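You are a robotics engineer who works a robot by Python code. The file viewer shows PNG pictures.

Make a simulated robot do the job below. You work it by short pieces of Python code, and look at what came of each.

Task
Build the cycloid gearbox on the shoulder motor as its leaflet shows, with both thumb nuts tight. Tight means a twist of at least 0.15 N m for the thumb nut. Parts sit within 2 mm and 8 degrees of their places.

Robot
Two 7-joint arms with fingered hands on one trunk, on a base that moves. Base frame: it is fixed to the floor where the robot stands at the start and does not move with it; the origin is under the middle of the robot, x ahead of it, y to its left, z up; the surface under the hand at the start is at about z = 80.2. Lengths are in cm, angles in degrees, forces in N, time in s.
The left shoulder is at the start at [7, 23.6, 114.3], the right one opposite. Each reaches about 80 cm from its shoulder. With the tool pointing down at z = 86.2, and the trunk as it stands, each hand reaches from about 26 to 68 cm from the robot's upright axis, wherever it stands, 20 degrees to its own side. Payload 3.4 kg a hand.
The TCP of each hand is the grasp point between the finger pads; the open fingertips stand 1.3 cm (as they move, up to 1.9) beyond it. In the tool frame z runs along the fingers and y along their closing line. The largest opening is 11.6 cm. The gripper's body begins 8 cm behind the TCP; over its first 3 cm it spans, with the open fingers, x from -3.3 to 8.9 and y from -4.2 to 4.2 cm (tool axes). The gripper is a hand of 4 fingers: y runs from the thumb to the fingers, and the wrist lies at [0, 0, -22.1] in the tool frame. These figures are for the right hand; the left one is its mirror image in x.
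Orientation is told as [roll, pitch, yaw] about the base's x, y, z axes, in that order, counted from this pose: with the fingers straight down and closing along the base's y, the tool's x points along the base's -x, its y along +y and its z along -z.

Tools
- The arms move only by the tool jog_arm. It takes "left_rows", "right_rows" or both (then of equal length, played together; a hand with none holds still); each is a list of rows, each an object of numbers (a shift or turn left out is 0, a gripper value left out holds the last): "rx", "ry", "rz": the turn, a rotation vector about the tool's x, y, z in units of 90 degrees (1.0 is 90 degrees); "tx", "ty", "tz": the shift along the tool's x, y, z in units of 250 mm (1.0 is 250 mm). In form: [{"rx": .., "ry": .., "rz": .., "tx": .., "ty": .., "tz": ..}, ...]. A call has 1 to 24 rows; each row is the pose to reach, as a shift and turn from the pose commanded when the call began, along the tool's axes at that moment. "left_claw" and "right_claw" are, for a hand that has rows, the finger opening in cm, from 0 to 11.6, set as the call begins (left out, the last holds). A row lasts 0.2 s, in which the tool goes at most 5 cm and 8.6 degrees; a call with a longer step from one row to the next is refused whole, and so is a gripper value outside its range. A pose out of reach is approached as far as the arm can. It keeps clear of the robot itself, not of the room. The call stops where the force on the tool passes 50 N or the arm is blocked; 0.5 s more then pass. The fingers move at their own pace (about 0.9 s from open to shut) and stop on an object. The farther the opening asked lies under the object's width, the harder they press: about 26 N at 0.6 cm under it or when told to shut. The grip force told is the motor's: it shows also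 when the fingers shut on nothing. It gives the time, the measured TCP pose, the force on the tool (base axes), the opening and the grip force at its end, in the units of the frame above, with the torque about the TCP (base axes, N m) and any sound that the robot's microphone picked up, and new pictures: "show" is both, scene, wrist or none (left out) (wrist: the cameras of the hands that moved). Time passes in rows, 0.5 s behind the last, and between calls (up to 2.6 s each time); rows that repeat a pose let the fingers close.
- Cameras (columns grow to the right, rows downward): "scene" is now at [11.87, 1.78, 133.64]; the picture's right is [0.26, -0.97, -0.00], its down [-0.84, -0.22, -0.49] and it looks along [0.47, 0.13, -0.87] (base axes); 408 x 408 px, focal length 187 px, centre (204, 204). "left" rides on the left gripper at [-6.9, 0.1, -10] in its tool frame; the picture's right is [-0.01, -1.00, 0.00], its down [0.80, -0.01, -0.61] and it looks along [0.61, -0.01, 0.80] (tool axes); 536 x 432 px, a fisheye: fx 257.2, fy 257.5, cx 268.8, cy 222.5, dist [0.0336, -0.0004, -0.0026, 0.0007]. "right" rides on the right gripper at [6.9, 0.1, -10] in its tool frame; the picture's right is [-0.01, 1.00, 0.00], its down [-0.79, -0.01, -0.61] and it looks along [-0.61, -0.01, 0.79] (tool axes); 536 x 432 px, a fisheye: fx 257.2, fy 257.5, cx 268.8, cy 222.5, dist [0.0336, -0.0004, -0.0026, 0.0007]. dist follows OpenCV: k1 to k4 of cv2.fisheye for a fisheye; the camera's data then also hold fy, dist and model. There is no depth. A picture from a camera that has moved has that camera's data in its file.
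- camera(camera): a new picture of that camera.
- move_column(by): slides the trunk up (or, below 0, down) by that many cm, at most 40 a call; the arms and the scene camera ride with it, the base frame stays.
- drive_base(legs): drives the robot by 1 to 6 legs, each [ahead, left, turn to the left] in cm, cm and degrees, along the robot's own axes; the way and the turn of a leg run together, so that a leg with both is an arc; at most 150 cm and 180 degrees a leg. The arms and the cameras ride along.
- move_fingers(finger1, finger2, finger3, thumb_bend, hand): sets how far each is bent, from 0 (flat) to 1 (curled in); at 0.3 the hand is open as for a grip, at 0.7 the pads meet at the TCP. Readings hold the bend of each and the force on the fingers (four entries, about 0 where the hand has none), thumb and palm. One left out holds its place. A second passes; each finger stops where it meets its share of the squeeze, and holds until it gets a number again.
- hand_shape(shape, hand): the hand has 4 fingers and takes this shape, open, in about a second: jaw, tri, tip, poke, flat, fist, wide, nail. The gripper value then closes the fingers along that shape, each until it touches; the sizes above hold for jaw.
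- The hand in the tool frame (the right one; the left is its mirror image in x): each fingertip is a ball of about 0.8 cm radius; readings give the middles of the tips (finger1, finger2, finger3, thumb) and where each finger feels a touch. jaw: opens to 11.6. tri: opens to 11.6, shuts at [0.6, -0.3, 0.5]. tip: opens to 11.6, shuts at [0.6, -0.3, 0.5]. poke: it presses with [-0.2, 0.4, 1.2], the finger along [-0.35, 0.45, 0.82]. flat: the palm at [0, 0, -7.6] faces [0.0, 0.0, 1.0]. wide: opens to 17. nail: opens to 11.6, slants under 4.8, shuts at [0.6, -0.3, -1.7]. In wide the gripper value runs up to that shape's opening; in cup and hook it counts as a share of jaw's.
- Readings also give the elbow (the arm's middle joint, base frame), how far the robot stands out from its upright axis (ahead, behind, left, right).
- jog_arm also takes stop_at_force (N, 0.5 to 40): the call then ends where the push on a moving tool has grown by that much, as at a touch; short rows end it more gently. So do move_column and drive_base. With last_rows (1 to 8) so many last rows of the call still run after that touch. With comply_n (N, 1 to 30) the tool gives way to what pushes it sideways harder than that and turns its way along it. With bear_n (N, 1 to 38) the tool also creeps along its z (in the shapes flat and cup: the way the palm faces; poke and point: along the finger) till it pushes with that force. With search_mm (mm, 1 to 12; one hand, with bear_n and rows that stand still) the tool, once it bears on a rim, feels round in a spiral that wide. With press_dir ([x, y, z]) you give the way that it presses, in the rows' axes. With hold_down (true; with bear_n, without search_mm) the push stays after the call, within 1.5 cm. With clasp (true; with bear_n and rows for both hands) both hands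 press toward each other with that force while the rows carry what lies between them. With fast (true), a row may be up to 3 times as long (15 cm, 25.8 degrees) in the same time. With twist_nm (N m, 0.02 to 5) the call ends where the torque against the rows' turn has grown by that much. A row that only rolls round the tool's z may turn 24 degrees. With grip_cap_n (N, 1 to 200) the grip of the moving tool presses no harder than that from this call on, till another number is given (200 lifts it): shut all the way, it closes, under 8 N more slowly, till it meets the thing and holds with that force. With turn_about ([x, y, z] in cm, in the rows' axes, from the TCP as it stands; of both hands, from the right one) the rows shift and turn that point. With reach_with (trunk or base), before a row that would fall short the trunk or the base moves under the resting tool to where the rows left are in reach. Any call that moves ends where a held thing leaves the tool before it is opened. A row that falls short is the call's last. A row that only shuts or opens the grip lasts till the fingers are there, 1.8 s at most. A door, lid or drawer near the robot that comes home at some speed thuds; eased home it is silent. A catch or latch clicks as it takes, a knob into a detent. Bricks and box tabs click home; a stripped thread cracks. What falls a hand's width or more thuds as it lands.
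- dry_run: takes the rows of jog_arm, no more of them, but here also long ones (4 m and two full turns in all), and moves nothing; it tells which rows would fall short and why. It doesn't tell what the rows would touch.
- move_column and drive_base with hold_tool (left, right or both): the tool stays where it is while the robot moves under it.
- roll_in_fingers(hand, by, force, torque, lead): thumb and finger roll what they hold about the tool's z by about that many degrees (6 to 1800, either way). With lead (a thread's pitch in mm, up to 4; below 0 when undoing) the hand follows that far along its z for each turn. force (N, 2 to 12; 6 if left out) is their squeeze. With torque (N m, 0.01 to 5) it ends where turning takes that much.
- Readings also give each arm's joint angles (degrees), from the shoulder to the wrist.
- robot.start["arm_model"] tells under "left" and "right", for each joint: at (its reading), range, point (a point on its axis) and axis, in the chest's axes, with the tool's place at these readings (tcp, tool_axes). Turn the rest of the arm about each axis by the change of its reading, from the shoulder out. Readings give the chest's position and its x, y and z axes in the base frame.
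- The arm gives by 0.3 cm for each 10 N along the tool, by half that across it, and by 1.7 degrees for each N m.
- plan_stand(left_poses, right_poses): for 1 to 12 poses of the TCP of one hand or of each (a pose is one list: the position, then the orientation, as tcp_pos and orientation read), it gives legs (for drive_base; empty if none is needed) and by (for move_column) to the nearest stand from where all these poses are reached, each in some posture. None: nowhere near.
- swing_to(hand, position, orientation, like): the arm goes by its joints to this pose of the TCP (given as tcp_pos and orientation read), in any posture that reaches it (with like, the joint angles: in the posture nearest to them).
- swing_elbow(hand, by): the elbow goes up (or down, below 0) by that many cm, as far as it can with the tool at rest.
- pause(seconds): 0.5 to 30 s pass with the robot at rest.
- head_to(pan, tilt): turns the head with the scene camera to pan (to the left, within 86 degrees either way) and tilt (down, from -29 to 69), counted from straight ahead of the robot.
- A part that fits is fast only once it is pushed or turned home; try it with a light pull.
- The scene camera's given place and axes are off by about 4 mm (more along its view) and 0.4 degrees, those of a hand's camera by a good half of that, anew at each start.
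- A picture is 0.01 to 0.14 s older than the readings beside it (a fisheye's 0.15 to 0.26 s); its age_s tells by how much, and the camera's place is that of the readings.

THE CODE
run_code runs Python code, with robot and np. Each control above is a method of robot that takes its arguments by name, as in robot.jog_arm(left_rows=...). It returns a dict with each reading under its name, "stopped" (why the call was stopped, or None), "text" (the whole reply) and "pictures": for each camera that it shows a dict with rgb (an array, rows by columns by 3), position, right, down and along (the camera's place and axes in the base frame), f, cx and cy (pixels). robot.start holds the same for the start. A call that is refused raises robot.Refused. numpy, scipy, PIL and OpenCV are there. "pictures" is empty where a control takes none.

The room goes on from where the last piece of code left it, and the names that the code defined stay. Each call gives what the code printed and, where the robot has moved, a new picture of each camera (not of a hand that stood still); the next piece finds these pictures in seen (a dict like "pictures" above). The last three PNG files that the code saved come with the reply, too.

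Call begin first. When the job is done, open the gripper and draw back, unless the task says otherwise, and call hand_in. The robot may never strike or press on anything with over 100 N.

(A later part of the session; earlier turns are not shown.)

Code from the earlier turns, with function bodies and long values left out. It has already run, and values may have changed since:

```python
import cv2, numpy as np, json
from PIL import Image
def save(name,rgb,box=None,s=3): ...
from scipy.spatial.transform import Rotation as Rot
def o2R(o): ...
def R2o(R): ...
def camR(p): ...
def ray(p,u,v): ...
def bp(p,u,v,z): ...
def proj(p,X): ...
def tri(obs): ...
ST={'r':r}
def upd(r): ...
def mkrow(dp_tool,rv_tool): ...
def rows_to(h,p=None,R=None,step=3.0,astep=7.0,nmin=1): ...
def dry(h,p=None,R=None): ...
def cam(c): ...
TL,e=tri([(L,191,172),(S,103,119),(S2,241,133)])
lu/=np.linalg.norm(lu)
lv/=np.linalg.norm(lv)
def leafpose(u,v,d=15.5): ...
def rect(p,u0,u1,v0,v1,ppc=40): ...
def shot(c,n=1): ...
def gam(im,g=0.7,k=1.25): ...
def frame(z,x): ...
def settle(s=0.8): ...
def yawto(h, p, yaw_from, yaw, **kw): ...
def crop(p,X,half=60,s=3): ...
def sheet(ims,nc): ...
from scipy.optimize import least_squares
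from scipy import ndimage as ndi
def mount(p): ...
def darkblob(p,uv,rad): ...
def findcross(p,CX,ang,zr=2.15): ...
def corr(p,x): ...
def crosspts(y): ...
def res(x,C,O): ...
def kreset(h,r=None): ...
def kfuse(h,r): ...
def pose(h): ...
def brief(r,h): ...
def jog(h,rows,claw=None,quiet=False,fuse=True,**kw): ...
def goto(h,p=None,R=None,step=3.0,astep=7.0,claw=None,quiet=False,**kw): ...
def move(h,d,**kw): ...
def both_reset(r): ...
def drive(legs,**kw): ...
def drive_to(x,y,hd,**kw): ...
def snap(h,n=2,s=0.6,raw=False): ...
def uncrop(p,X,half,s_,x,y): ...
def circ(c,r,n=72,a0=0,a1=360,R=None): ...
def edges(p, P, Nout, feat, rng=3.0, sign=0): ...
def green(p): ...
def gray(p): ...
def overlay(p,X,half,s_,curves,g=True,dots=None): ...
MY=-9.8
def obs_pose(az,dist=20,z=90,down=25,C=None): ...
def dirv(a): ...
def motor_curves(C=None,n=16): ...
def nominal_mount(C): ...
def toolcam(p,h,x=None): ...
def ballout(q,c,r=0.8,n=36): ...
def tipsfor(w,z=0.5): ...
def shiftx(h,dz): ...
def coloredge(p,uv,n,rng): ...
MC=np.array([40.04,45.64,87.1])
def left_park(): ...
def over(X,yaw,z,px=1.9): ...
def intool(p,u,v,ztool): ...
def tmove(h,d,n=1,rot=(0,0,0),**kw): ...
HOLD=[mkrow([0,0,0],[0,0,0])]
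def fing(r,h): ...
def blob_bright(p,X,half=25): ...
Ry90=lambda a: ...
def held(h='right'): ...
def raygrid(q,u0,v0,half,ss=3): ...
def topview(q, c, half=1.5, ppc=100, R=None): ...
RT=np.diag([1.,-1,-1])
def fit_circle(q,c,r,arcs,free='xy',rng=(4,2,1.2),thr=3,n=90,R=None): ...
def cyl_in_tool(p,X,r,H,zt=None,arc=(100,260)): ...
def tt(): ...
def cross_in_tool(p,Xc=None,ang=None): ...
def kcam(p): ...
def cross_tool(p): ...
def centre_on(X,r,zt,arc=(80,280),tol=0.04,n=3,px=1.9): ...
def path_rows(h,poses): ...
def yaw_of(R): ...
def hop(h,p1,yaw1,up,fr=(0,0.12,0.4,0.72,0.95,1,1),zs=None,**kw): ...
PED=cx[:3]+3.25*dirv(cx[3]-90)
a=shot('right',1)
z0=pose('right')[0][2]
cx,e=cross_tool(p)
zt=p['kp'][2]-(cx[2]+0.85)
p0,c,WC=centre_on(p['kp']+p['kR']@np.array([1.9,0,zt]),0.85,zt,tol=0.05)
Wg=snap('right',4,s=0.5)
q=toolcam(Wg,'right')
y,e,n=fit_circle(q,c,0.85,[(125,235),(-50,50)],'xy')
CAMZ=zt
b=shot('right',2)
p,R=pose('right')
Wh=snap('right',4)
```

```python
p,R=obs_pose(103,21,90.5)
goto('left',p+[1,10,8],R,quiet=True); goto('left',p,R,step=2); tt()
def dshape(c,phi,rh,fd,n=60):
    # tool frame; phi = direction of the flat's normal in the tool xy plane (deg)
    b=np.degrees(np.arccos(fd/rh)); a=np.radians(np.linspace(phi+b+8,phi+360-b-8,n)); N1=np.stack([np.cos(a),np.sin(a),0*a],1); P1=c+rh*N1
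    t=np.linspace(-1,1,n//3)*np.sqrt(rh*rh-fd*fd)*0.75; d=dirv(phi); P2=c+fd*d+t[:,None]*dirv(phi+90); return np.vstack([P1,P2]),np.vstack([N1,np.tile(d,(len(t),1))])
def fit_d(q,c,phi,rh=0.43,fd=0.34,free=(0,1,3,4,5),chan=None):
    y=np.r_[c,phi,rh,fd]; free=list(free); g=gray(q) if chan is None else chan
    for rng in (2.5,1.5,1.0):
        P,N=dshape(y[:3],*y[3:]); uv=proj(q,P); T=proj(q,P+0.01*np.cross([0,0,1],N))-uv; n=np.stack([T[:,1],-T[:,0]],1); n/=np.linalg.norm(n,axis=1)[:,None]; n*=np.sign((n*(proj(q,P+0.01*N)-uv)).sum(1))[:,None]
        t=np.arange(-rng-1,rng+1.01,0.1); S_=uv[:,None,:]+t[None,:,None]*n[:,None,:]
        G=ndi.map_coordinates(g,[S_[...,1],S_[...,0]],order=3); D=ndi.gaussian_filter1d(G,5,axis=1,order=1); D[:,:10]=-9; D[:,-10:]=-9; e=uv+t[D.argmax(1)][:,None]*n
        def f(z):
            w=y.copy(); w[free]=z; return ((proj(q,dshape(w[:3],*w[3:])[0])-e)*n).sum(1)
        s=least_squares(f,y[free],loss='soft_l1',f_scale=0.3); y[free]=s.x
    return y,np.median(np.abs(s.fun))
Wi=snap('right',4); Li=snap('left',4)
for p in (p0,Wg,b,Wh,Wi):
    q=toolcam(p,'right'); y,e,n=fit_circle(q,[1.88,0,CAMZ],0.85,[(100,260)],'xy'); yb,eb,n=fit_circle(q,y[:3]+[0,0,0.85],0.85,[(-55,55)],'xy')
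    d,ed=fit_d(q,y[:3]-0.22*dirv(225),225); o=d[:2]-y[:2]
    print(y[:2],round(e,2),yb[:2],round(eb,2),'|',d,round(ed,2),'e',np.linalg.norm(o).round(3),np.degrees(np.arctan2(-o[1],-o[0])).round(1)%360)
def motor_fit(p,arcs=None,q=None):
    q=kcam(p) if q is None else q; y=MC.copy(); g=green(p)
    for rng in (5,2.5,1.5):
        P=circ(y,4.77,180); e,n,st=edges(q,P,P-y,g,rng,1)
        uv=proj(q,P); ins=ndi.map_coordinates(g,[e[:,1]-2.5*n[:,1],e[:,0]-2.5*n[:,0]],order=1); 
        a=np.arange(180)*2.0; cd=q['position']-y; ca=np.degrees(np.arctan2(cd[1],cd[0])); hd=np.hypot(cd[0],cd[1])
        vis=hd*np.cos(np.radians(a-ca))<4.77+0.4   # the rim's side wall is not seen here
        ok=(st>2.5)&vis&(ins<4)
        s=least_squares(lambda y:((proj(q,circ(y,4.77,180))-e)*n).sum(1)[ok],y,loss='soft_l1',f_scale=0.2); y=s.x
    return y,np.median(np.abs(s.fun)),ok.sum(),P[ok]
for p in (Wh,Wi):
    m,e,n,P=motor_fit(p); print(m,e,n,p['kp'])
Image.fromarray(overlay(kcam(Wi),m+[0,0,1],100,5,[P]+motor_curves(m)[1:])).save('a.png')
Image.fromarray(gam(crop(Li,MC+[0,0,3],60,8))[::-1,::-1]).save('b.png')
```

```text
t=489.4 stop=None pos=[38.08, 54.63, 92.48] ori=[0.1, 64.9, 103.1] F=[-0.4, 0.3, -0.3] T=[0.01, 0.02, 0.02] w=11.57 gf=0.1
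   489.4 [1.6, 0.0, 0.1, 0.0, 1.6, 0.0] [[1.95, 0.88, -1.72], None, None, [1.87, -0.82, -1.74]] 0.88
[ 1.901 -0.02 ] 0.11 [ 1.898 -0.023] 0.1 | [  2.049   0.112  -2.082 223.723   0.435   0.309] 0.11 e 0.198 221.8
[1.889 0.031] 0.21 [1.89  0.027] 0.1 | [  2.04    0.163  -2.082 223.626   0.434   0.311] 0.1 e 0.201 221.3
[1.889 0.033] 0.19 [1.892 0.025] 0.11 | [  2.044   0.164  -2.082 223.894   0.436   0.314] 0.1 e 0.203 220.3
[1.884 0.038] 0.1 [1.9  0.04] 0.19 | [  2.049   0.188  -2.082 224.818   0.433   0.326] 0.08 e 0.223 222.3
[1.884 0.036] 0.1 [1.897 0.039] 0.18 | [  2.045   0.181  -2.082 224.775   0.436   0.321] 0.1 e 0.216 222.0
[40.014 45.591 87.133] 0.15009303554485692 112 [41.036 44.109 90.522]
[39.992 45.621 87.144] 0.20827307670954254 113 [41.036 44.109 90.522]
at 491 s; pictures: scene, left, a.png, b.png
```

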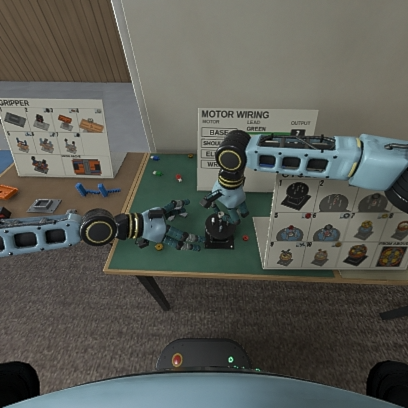

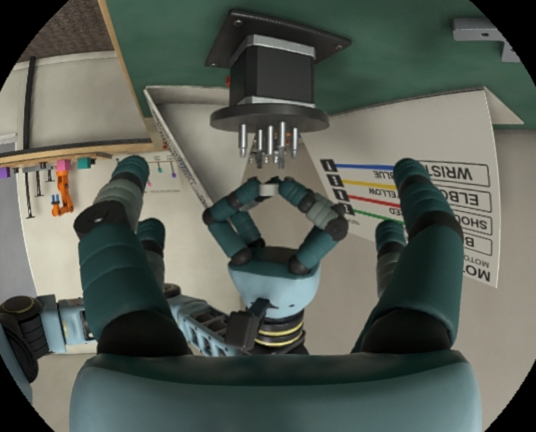

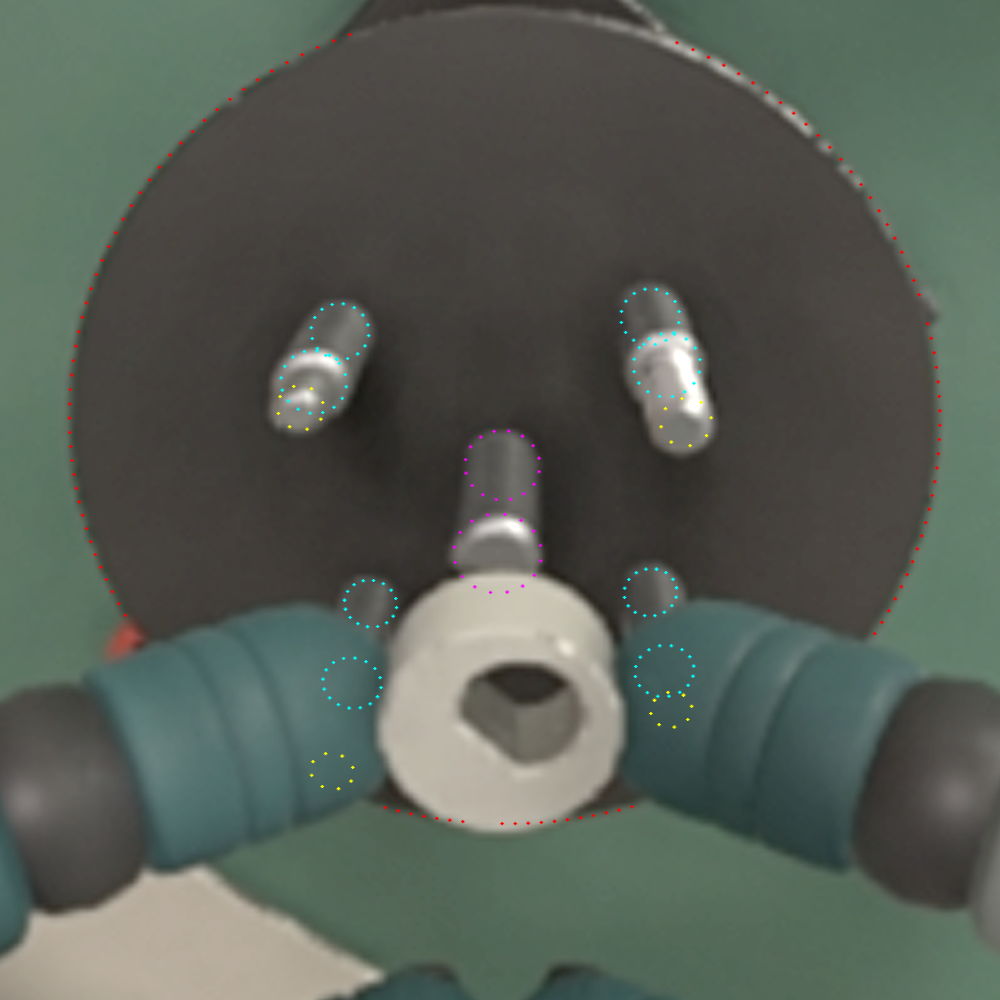

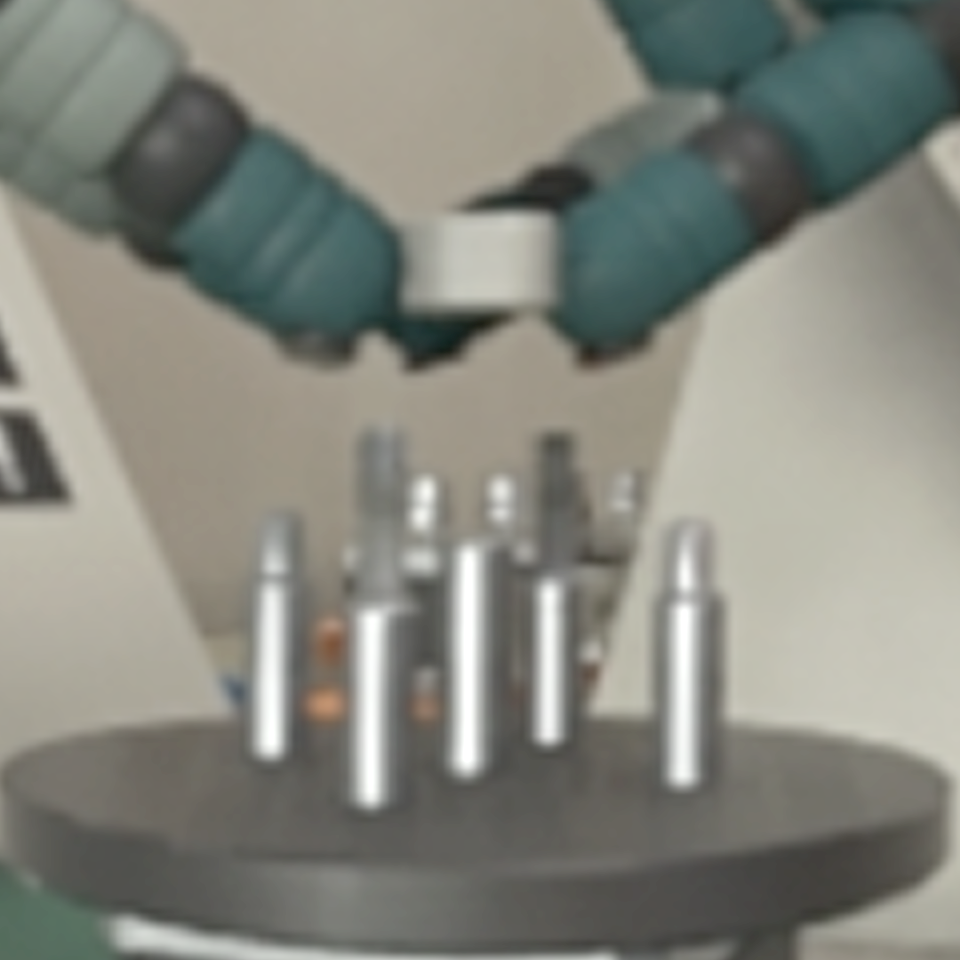

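```python
def cam_state(p,phi0=223.5,ecc=0.21,zt=None):
    zt=CAMZ if zt is None else zt
    q=toolcam(p,'right'); y,e,n=fit_circle(q,[1.88,0,zt],0.85,[(100,260)],'xy'); yb,eb,n=fit_circle(q,y[:3]+[0,0,0.85],0.85,[(-55,55)],'xy')
    return y[:3],yb[:3]
def align_report(p,phi,ecc=0.21,hs=2.3):
    t,b=cam_state(p); m,e,n,P=motor_fit(p); hole=p['kp']+p['kR']@(b-ecc*dirv(phi)); err=m+[0,0,hs]-hole
    d=p['kR']@dirv(phi); print('top',t,'bot',b,'motor',m,round(e,2),n,'| to go (tool)',p['kR'].T@err,'flat',np.degrees(np.arctan2(d[1],d[0])).round(1)); return err,m,t,b
err,m,t,b=align_report(Wi,223.5)
goto('right',pose('right')[0]+err+[0,0,0.45],[0,0,-56.3],step=0.7,quiet=True); tt()
Wj=snap('right',4); Lj=snap('left',4)
err,m,t,b=align_report(Wj,223.5)
def side_fit(Lp,C=None):
    C=MC if C is None else C; cd=Lp['position']-C; ca=np.degrees(np.arctan2(cd[1],cd[0]))
    y,e,n=fit_circle(Lp,C,4.77,[(ca+80,ca+140),(ca+220,ca+280)],'xyz',rng=(4,2,1.2),thr=6,n=180); return y[:3],e
ml,e=side_fit(Lj); print(ml,e)
camw=Wj['kp']+Wj['kR']@b-m+ml
Image.fromarray(overlay(Lj,ml+[0,0,1.8],70,9,[circ(ml,4.77,90),circ(ml+[0,0,2.3],0.4,12),circ(camw,0.85,24),circ(camw+[0,0,0.85],0.85,24)])[::-1,::-1][300:1000]).save('a.png')
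Image.fromarray(overlay(kcam(Wj),m+[0,0,2],60,7,motor_curves(m))).save('b.png')
```

```text
top [ 1.884  0.036 -2.082] bot [ 1.897  0.039 -1.232] motor [39.992 45.621 87.144] 0.21 113 | to go (tool) [-0.212 -0.232  2.31 ] flat -100.4
   491.6 [1.5, 0.0, 0.1, 0.0, 1.6, 0.0] [[1.9, 0.93, -1.77], None, None, [1.89, -0.84, -1.74]] 0.88
top [ 1.88   0.038 -2.082] bot [ 1.894  0.027 -1.232] motor [40.045 45.658 86.979] 0.19 122 | to go (tool) [0.108 0.164 0.686] flat -99.8
[40.094 45.376 87.078] 0.09700735066083253
at 493 s; pictures: scene, right, a.png, b.png
```

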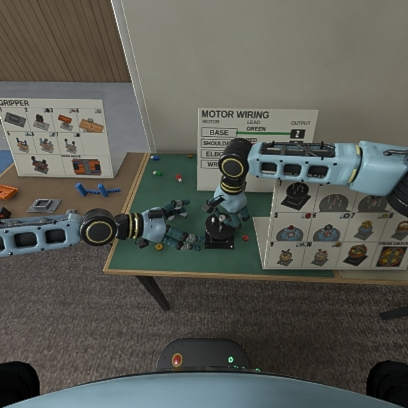

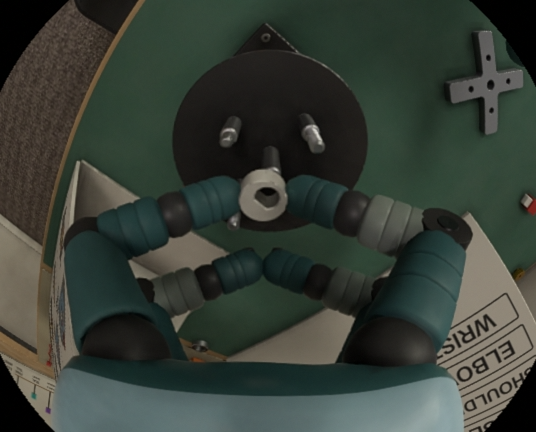

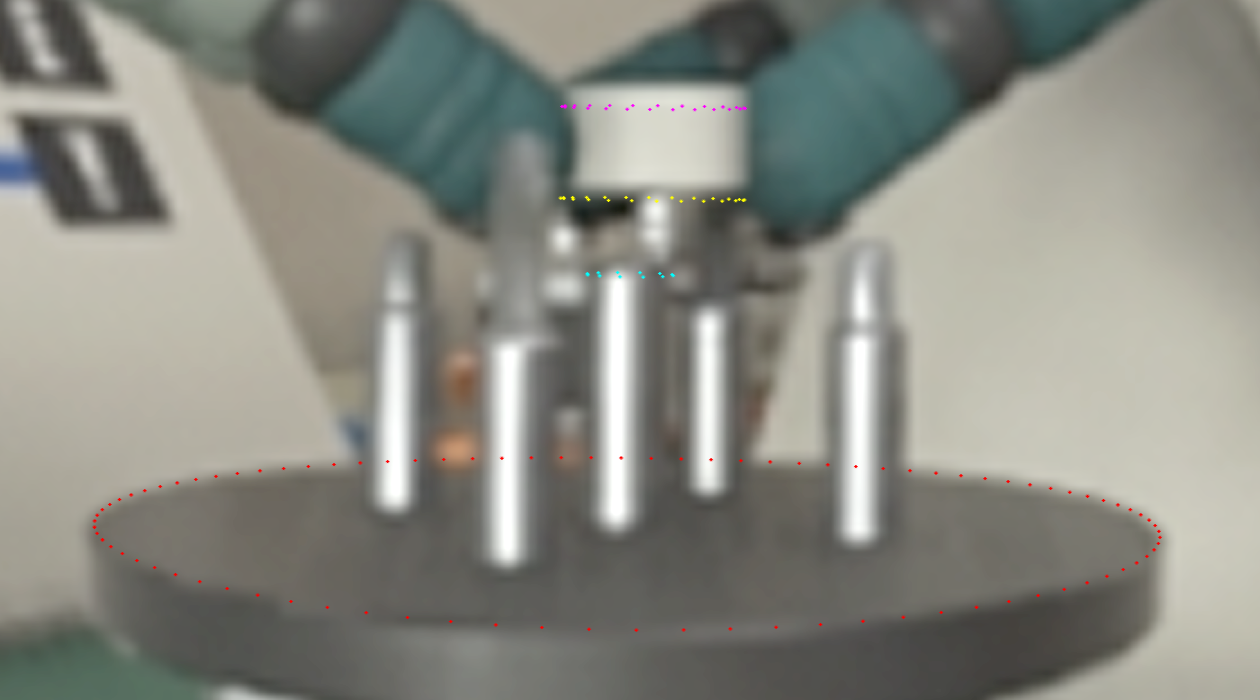

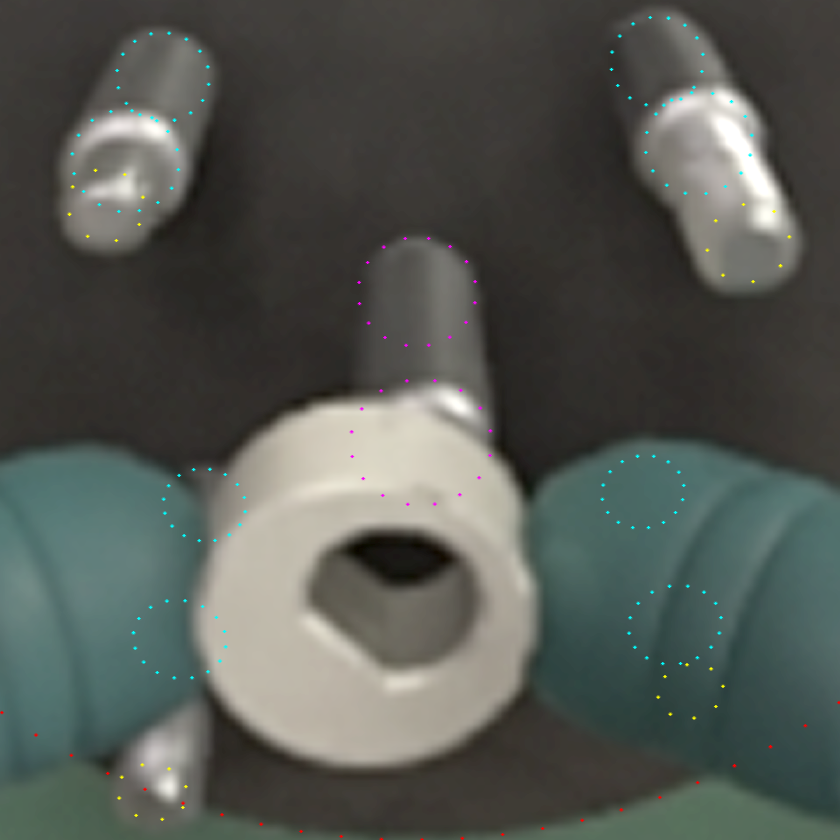

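```python
CAMZ=-2.13
for it in range(4):
    Wj=snap('right',3); err,m,t,b=align_report(Wj,223.5); et=Wj['kR'].T@err
    if np.hypot(et[0],et[1])<0.025 and et[2]<0.3: break
    tmove('right',[et[0],et[1],max(0,min(0.3,et[2]-0.2))],quiet=True,fuse=False)
Wj=snap('right',3); err,m,t,b=align_report(Wj,223.5); Lj=snap('left',4); tt()
ml,e=side_fit(Lj); camw=Wj['kp']+Wj['kR']@b-m+ml
Image.fromarray(overlay(Lj,ml+[0,0,1.8],70,9,[circ(ml,4.77,90),circ(ml+[0,0,2.3],0.4,12),circ(camw,0.85,24),circ(camw+[0,0,0.85],0.85,24)])[::-1,::-1][300:1000]).save('a.png')
Image.fromarray(overlay(kcam(Wj),m+[0,0,2],60,7,motor_curves(m))).save('b.png')
```

```text
top [ 1.917  0.039 -2.13 ] bot [ 1.918  0.033 -1.28 ] motor [40.045 45.655 86.977] 0.21 122 | to go (tool) [0.081 0.158 0.736] flat -99.8
top [ 1.917  0.04  -2.13 ] bot [ 1.92   0.037 -1.28 ] motor [40.115 45.644 87.029] 0.17 123 | to go (tool) [-0.05   0.048  0.384] flat -99.8
top [ 1.916  0.039 -2.13 ] bot [ 1.919  0.036 -1.28 ] motor [40.08  45.643 87.059] 0.2 124 | to go (tool) [ 0.021 -0.029  0.17 ] flat -99.8
top [ 1.916  0.039 -2.13 ] bot [ 1.919  0.036 -1.28 ] motor [40.039 45.648 87.059] 0.19 123 | to go (tool) [ 0.026 -0.031  0.171] flat -99.8
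top [ 1.916  0.039 -2.13 ] bot [ 1.92   0.037 -1.28 ] motor [40.092 45.581 87.117] 0.2 126 | to go (tool) [-0.085  0.006  0.112] flat -99.8
   498.2 [1.5, 0.1, 0.0, 0.0, 1.6, 0.0] [[1.86, 0.84, -1.66], None, None, [1.92, -0.76, -1.71]] 0.88
at 498 s; pictures: scene, right, a.png, b.png
```

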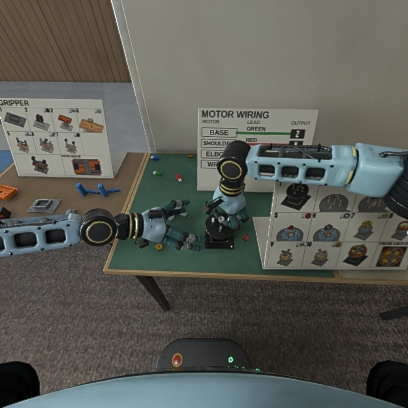

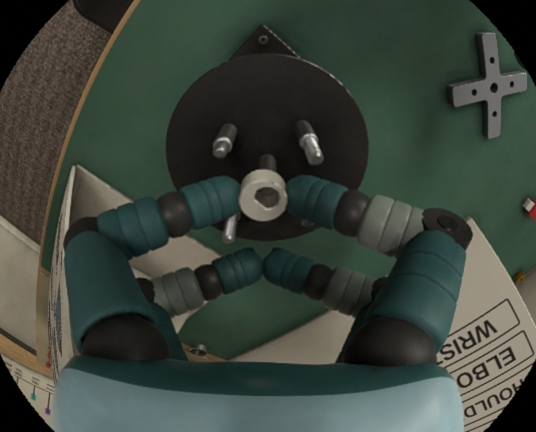

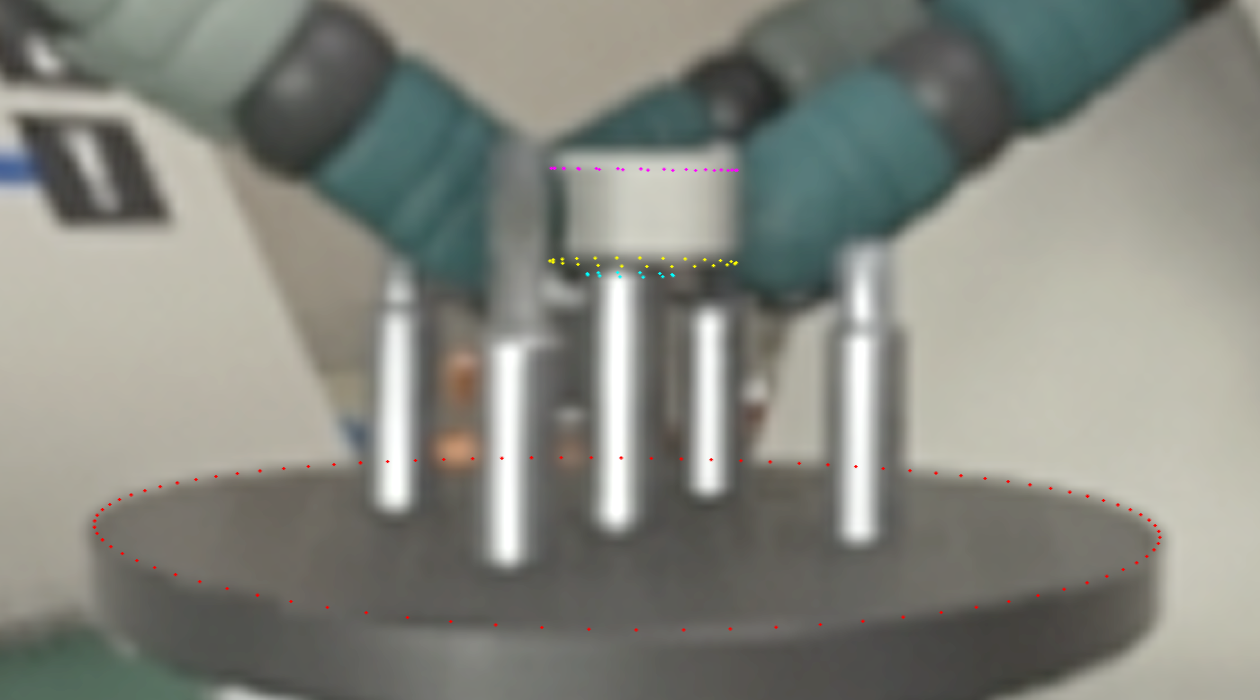

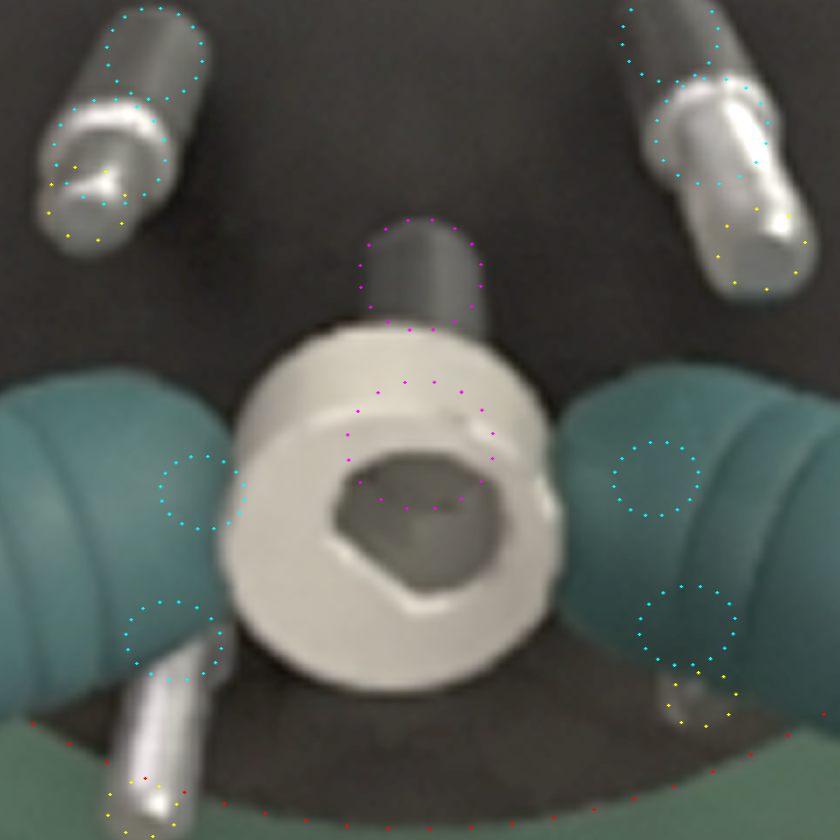

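```python
def views(Wj,m,b):
    Lj=snap('left',3); ml,e=side_fit(Lj); camw=Wj['kp']+Wj['kR']@b-m+ml
    Image.fromarray(overlay(Lj,ml+[0,0,1.8],70,9,[circ(ml+[0,0,2.3],0.4,12),circ(camw,0.85,24)])[::-1,::-1][300:1000]).save('a.png')
    Image.fromarray(gam(crop(kcam(Wj),m+[0,0,2],60,7))).save('b.png')
for it in range(4):
    et=Wj['kR'].T@err
    if np.hypot(et[0],et[1])<0.04: break
    tmove('right',[et[0]*0.7,et[1]*0.7,0],quiet=True,fuse=False)
    Wj=snap('right',3); err,m,t,b=align_report(Wj,223.5)
for it in range(2):
    r=tmove('right',[0,0,0.2],n=2,quiet=True,fuse=False); tt()
    Wj=snap('right',3); err,m,t,b=align_report(Wj,223.5); print(ST['r']['right_mean force'])
views(Wj,m,b)
```

```text
top [ 1.916  0.039 -2.13 ] bot [ 1.921  0.037 -1.28 ] motor [40.125 45.535 87.105] 0.2 126 | to go (tool) [-0.083  0.004  0.125] flat -99.8
top [ 1.916  0.039 -2.13 ] bot [ 1.92   0.036 -1.28 ] motor [40.062 45.553 87.063] 0.2 125 | to go (tool) [ 0.025 -0.041  0.166] flat -99.8
top [ 1.916  0.039 -2.13 ] bot [ 1.919  0.037 -1.28 ] motor [40.03  45.544 87.072] 0.19 123 | to go (tool) [ 0.018 -0.044  0.157] flat -99.8
top [ 1.917  0.039 -2.13 ] bot [ 1.919  0.036 -1.28 ] motor [40.001 45.537 87.071] 0.19 126 | to go (tool) [ 0.017 -0.041  0.158] flat -99.8
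   502.8 [1.6, 0.0, 0.0, 0.0, 1.6, 0.0] [[1.94, 0.92, -1.75], None, None, [1.96, -0.83, -1.68]] 0.88
top [ 1.917  0.039 -2.13 ] bot [ 1.92   0.037 -1.28 ] motor [40.088 45.537 87.009] 0.19 125 | to go (tool) [-0.032  0.031  0.02 ] flat -99.8
[-0.09, 0.27, -0.25]
   504.3 [1.6, 0.0, 0.0, 0.0, 2.1, 0.0] [[1.9, 0.85, -1.72], None, None, [1.92, -0.79, -1.66]] 0.88
top [ 1.889  0.023 -2.13 ] bot [ 1.898  0.024 -1.28 ] motor [39.993 45.543 87.042] 0.21 124 | to go (tool) [ 0.047 -0.032 -0.213] flat -99.8
[-0.32, -0.67, -0.02]
at 505 s; pictures: scene, right, a.png, b.png
```

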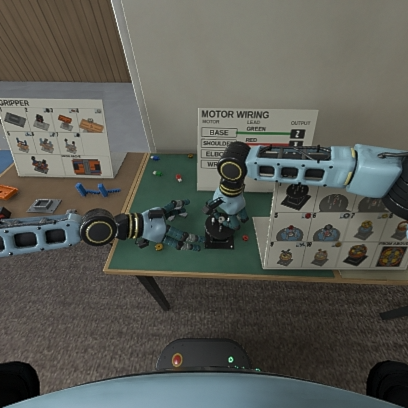

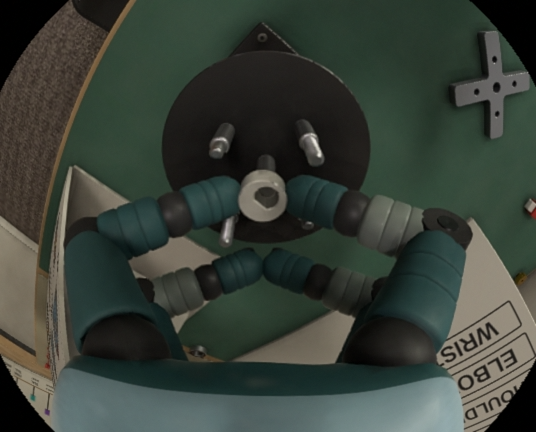

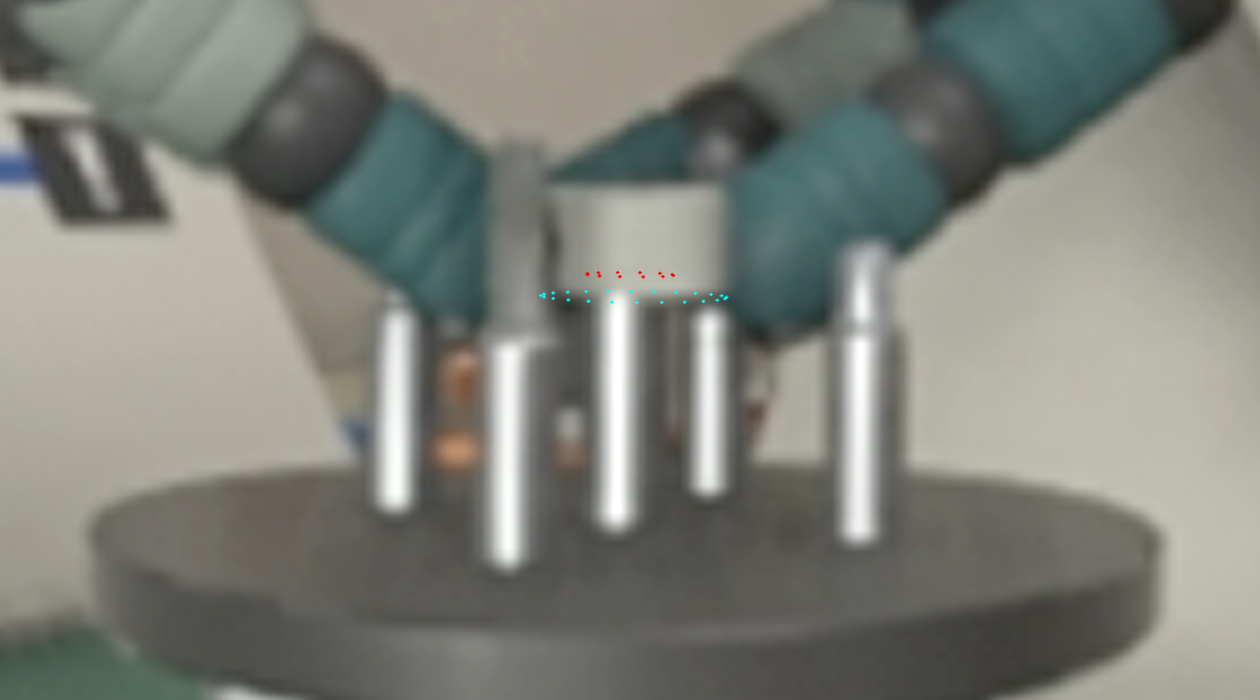

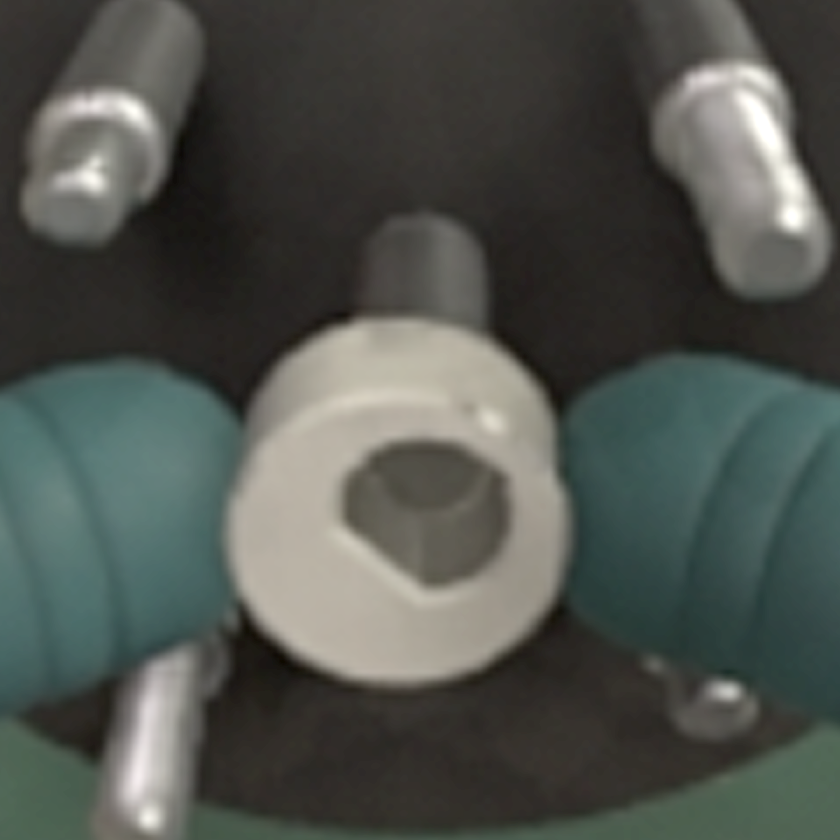

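```python
for it in range(4):
    et=Wj['kR'].T@err
    r=tmove('right',[et[0]*0.6,et[1]*0.6,0.38],n=3,quiet=True,fuse=False); tt()
    Wj=snap('right',3); err,m,t,b=align_report(Wj,223.5); print(ST['r']['right_mean force'])
    if abs(t[0]-1.9)>0.15: break
views(Wj,m,b)
```

```text
506.4 [2.7, 0.0, 0.0, 0.0, 1.2, 0.1] [[1.93, 0.99, -1.67], None, None, [1.8, -0.75, -1.78]] 0.87
top [ 1.833  0.098 -2.13 ] bot [ 1.851  0.098 -1.28 ] motor [40.096 45.6   87.052] 0.2 120 | to go (tool) [ 0.057  0.03  -0.603] flat -99.8
[1.85, 0.3, 0.59]
   507.9 [2.5, 0.0, 0.0, 0.0, 1.3, 0.1] [[1.82, 0.98, -1.69], None, None, [1.77, -0.65, -1.71]] 0.87
top [ 1.791  0.1   -2.13 ] bot [ 1.811  0.093 -1.28 ] motor [40.11  45.59  87.138] 0.19 115 | to go (tool) [ 0.046  0.023 -1.068] flat -99.8
[1.81, -0.19, 0.51]
   509.4 [2.7, 0.1, 0.1, 0.0, 1.2, 0.1] [[1.88, 0.96, -1.64], None, None, [1.89, -0.7, -1.81]] 0.87
top [ 1.77   0.093 -2.13 ] bot [ 1.797  0.091 -1.28 ] motor [40.109 45.619 87.051] 0.19 111 | to go (tool) [ 0.057  0.027 -1.362] flat -99.8
[1.48, 0.11, 0.13]
   510.9 [2.1, 0.0, 0.0, 0.0, 2.0, 0.0] [[1.77, 0.88, -1.66], None, None, [1.87, -0.79, -1.76]] 0.88
top [ 1.724  0.053 -2.13 ] bot [ 1.766  0.048 -1.28 ] motor [40.075 45.59  87.087] 0.19 106 | to go (tool) [ 0.048  0.008 -1.778] flat -99.8
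[0.73, -1.17, 0.33]
at 512 s; pictures: scene, right, a.png, b.png
```

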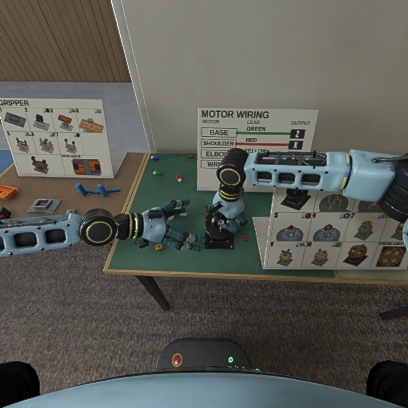

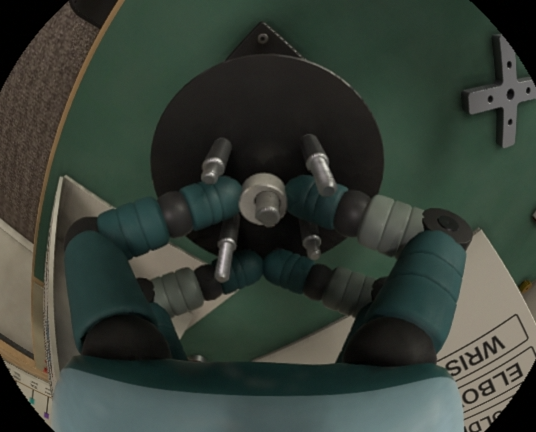

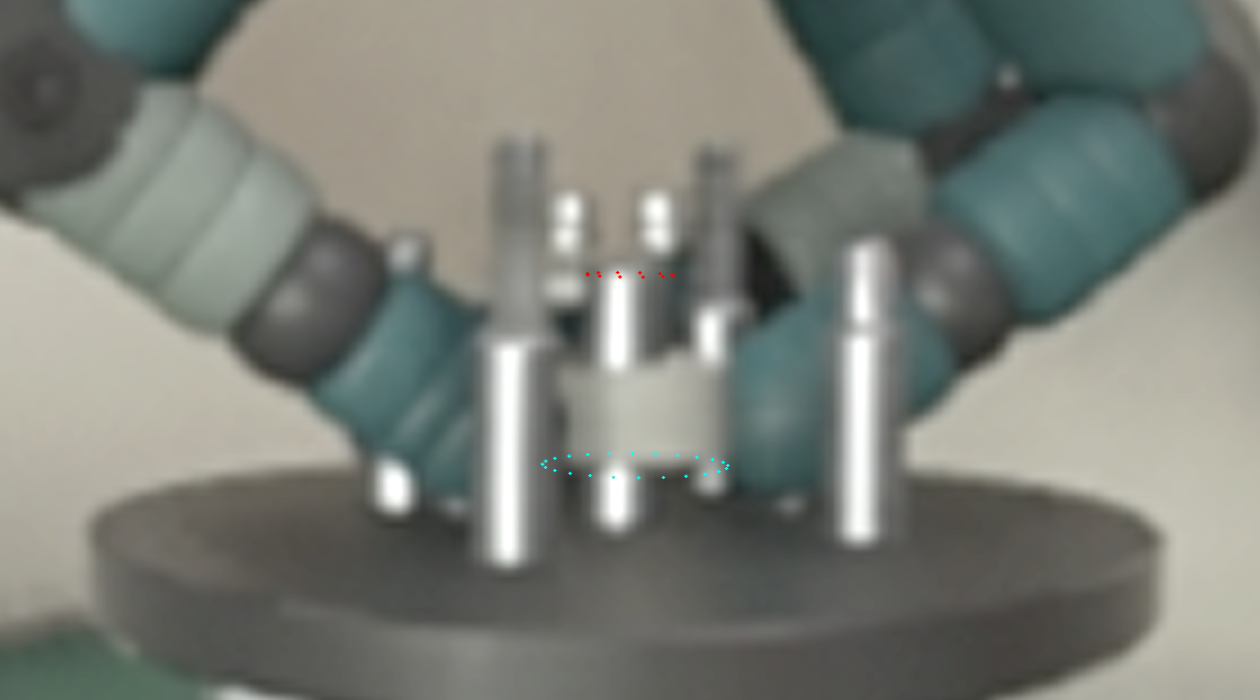

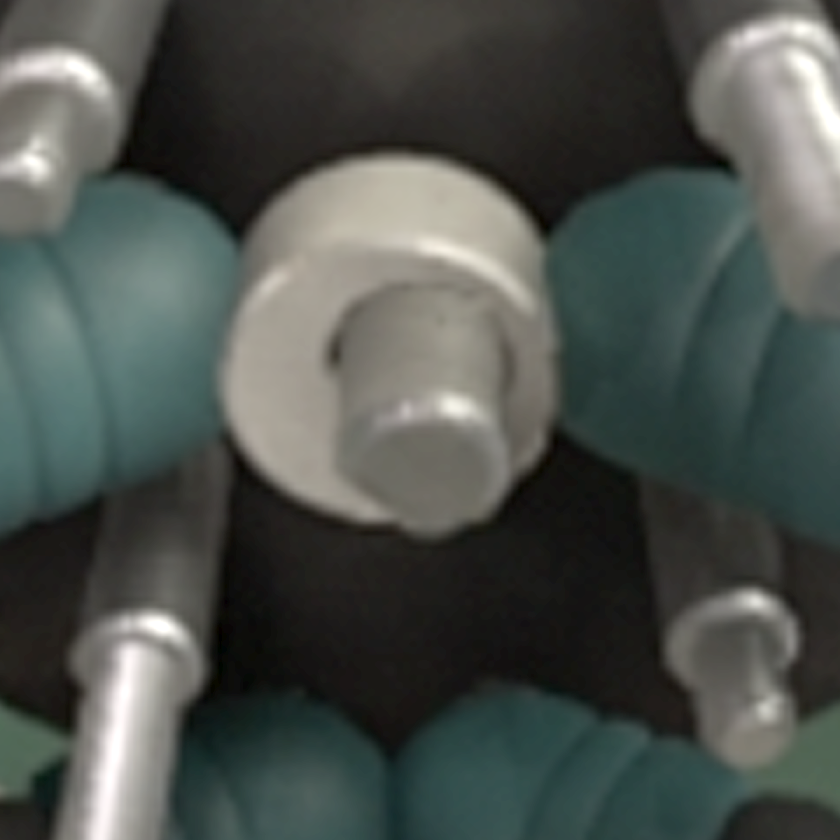

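```python
tmove('right',[-0.08,0,-0.1],quiet=True,fuse=False)
r=jog('right',HOLD*4,claw=2.3,fuse=False,quiet=True); tt()
Wj=snap('right',3); m,e,n,P=motor_fit(Wj); Lj=snap('left',3); ml,e=side_fit(Lj)
CAM1=0.21*dirv(MY-90)
Image.fromarray(overlay(Lj,ml+[0,0,1.8],70,9,[circ(ml+CAM1,0.85,24),circ(ml+CAM1+[0,0,0.85],0.85,24)])[::-1,::-1][300:1000]).save('a.png')
Image.fromarray(overlay(kcam(Wj),m+[0,0,1],60,7,[circ(m+CAM1,0.85,24),circ(m+CAM1+[0,0,0.85],0.85,24)])).save('b.png')
```

```text
514.2 [0.0, 0.0, 0.1, 0.0, 0.1, 0.1] None 2.33
at 515 s; pictures: scene, right, a.png, b.png
```

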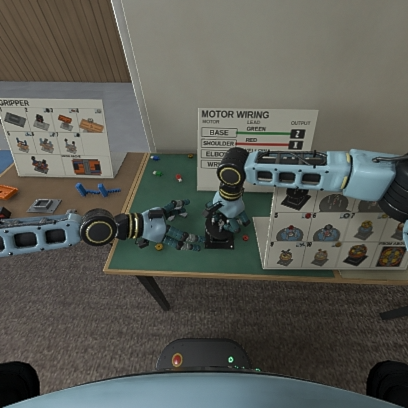

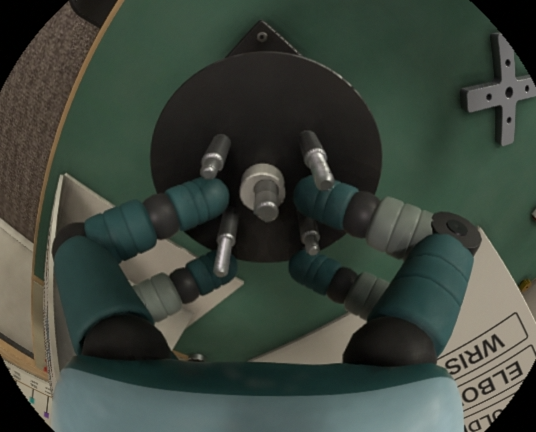

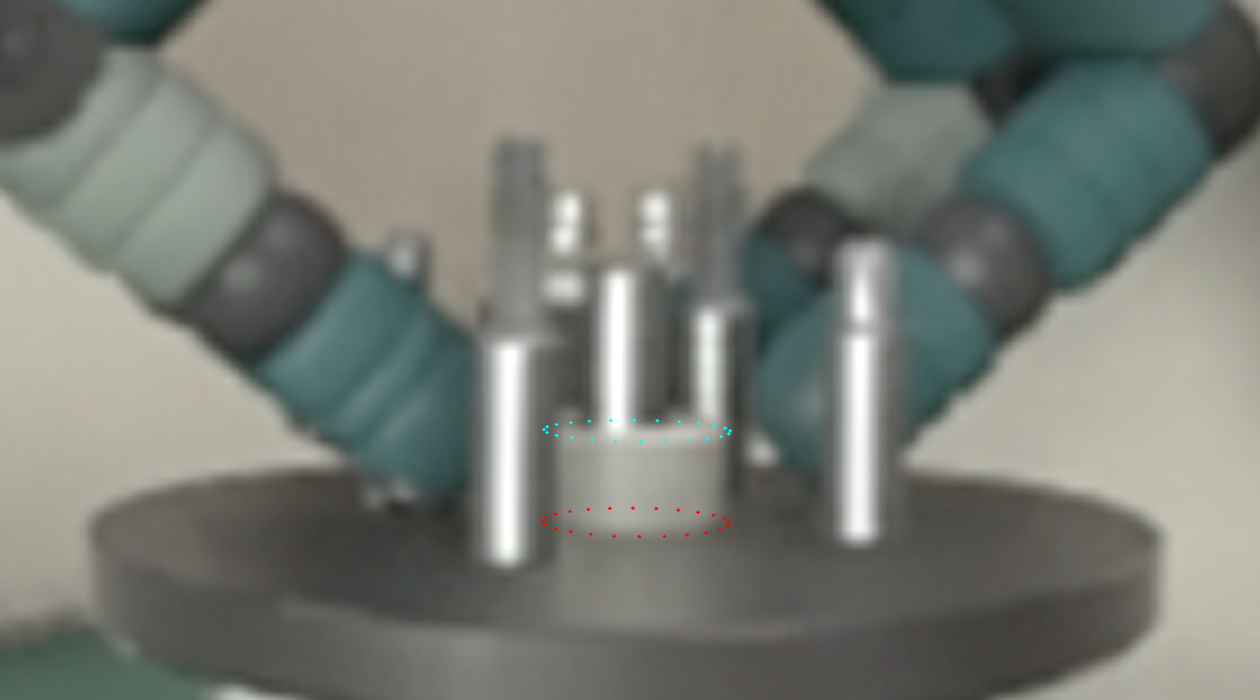

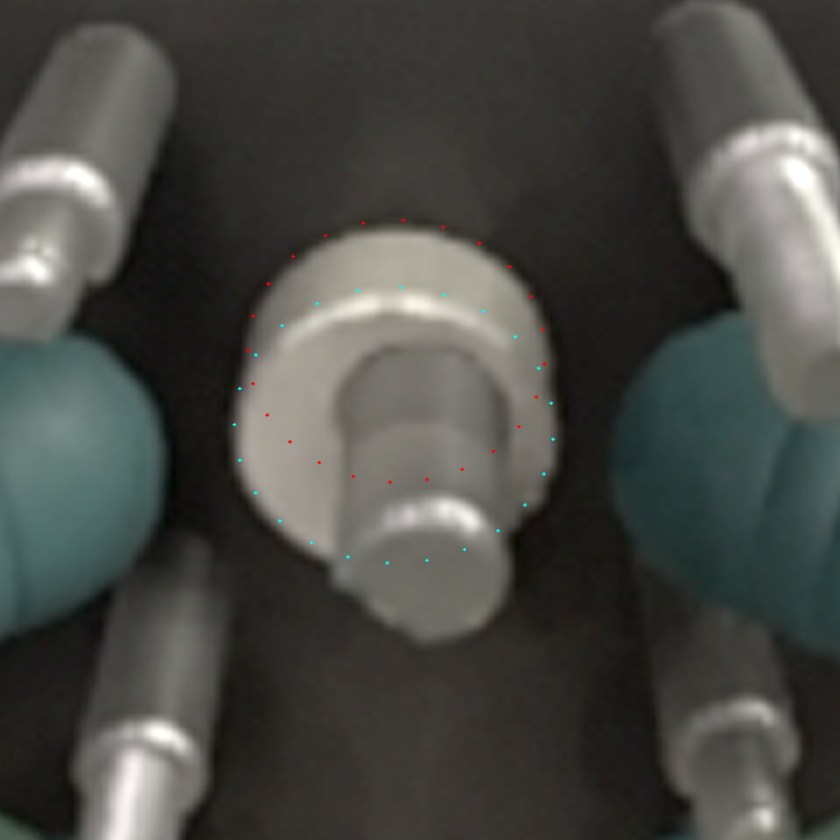

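```python
tmove('right',[0,0,-4.5],n=9,quiet=True,stop_at_force=4)
def left_park():
    p,R=pose('left')
    if p[2]<100: goto('left',p-R[:,2]*np.array([1,1,0])*9+[0,0,5],quiet=True)
    X,Y,H=ST['r']['robot x, y, heading']; zc=ST['r']['chest position'][2]
    goto('left',np.array([X,Y,zc+3])+43*dirv(H)+27*dirv(H+90),obs_pose(103+H+8)[1],quiet=True)
left_park(); print(pose('left')[0],ST['r']['left_joint angles'])
goto('right',[46,44,112],[0,0,-57],quiet=True)
BOARDS={'gear':(TL,lu,lv,42.0,30.5),'wiring':(np.array([77.1,48.5,106.8]),None,None,42.0,30.3)}
a=np.array([77.1,48.5,106.8]); u_=np.array([70.26,6.71,106.8])-a; u_/=np.linalg.norm(u_); v_=np.array([62.3,50.5,80.3])-a; v_-=u_*(v_@u_); v_/=np.linalg.norm(v_); BOARDS['wiring']=(a,u_,v_,42.3,30.5)
def board_dist(P):
    out={}
    for k,(o,u,v,W,Hh) in BOARDS.items():
        d=np.atleast_2d(P)-o; a=np.clip(d@u,0,W); b=np.clip(d@v,0,Hh); out[k]=float(np.linalg.norm(d-a[:,None]*u-b[:,None]*v,axis=1).min().round(1))
    return out
def arm_clear(h='right',p=None,R=None):
    r=ST['r']
    if p is None: p,R=pose(h)
    w=p+R@np.array([0,0,-22.1]); e=np.array(r[h+'_elbow']); t=np.linspace(0,1,20)[:,None]; s_=1 if h=='right' else -1
    hand=np.array([[x_,y_,z_] for x_ in(-3,3) for y_,z_ in[(7.3,-4.5),(-7.3,-4.5),(4.2,-9),(-4.2,-9),(0,-0.8)]]+[[8.9*s_,0,-9],[9.5*s_,0,-13],[-5*s_,0,-10]])@R.T+p
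    print('   elbow',e,'forearm axis',board_dist(w+(e-w)*t),'hand axis',board_dist(p+(w-p)*(0.4+0.6*t)),'hand surface',board_dist(hand))
    return board_dist(w+(e-w)*t)
r=both_reset(robot.move_column(by=16)); print(r['chest position'])
drive_to(0,36,-8)
BA=np.array([49.3,11.0,81.0])
goto('right',over(BA,-98,108),[0,0,-98],claw=3.8,quiet=True); arm_clear()
goto('right',over(BA,-98,96),quiet=True); arm_clear(); print(ST['r']['right_joint angles'])
B1=snap('right',3)
Image.fromarray(gam(crop(B1,BA,30,12))).save('a.png')
```

```text
[ 41.445  77.607 117.968] [94.1, 94.1, -71.2, 110.0, 147.5, -68.5, -141.6]
[-4.16, 56.71, 131.0]
base [0.26, 36.1, -7.2] None
   elbow [ 23.75  -7.58 134.59] forearm axis {'gear': 25.0, 'wiring': 31.7} hand axis {'gear': 14.5, 'wiring': 23.6} hand surface {'gear': 6.6, 'wiring': 15.2}
   elbow [ 24.9   -6.22 129.22] forearm axis {'gear': 14.9, 'wiring': 24.3} hand axis {'gear': 10.2, 'wiring': 17.8} hand surface {'gear': 5.5, 'wiring': 9.4}
[86.9, 39.7, -108.8, 85.3, 88.9, -69.2, 46.8]
at 533 s; pictures: scene, right, left, a.png
```

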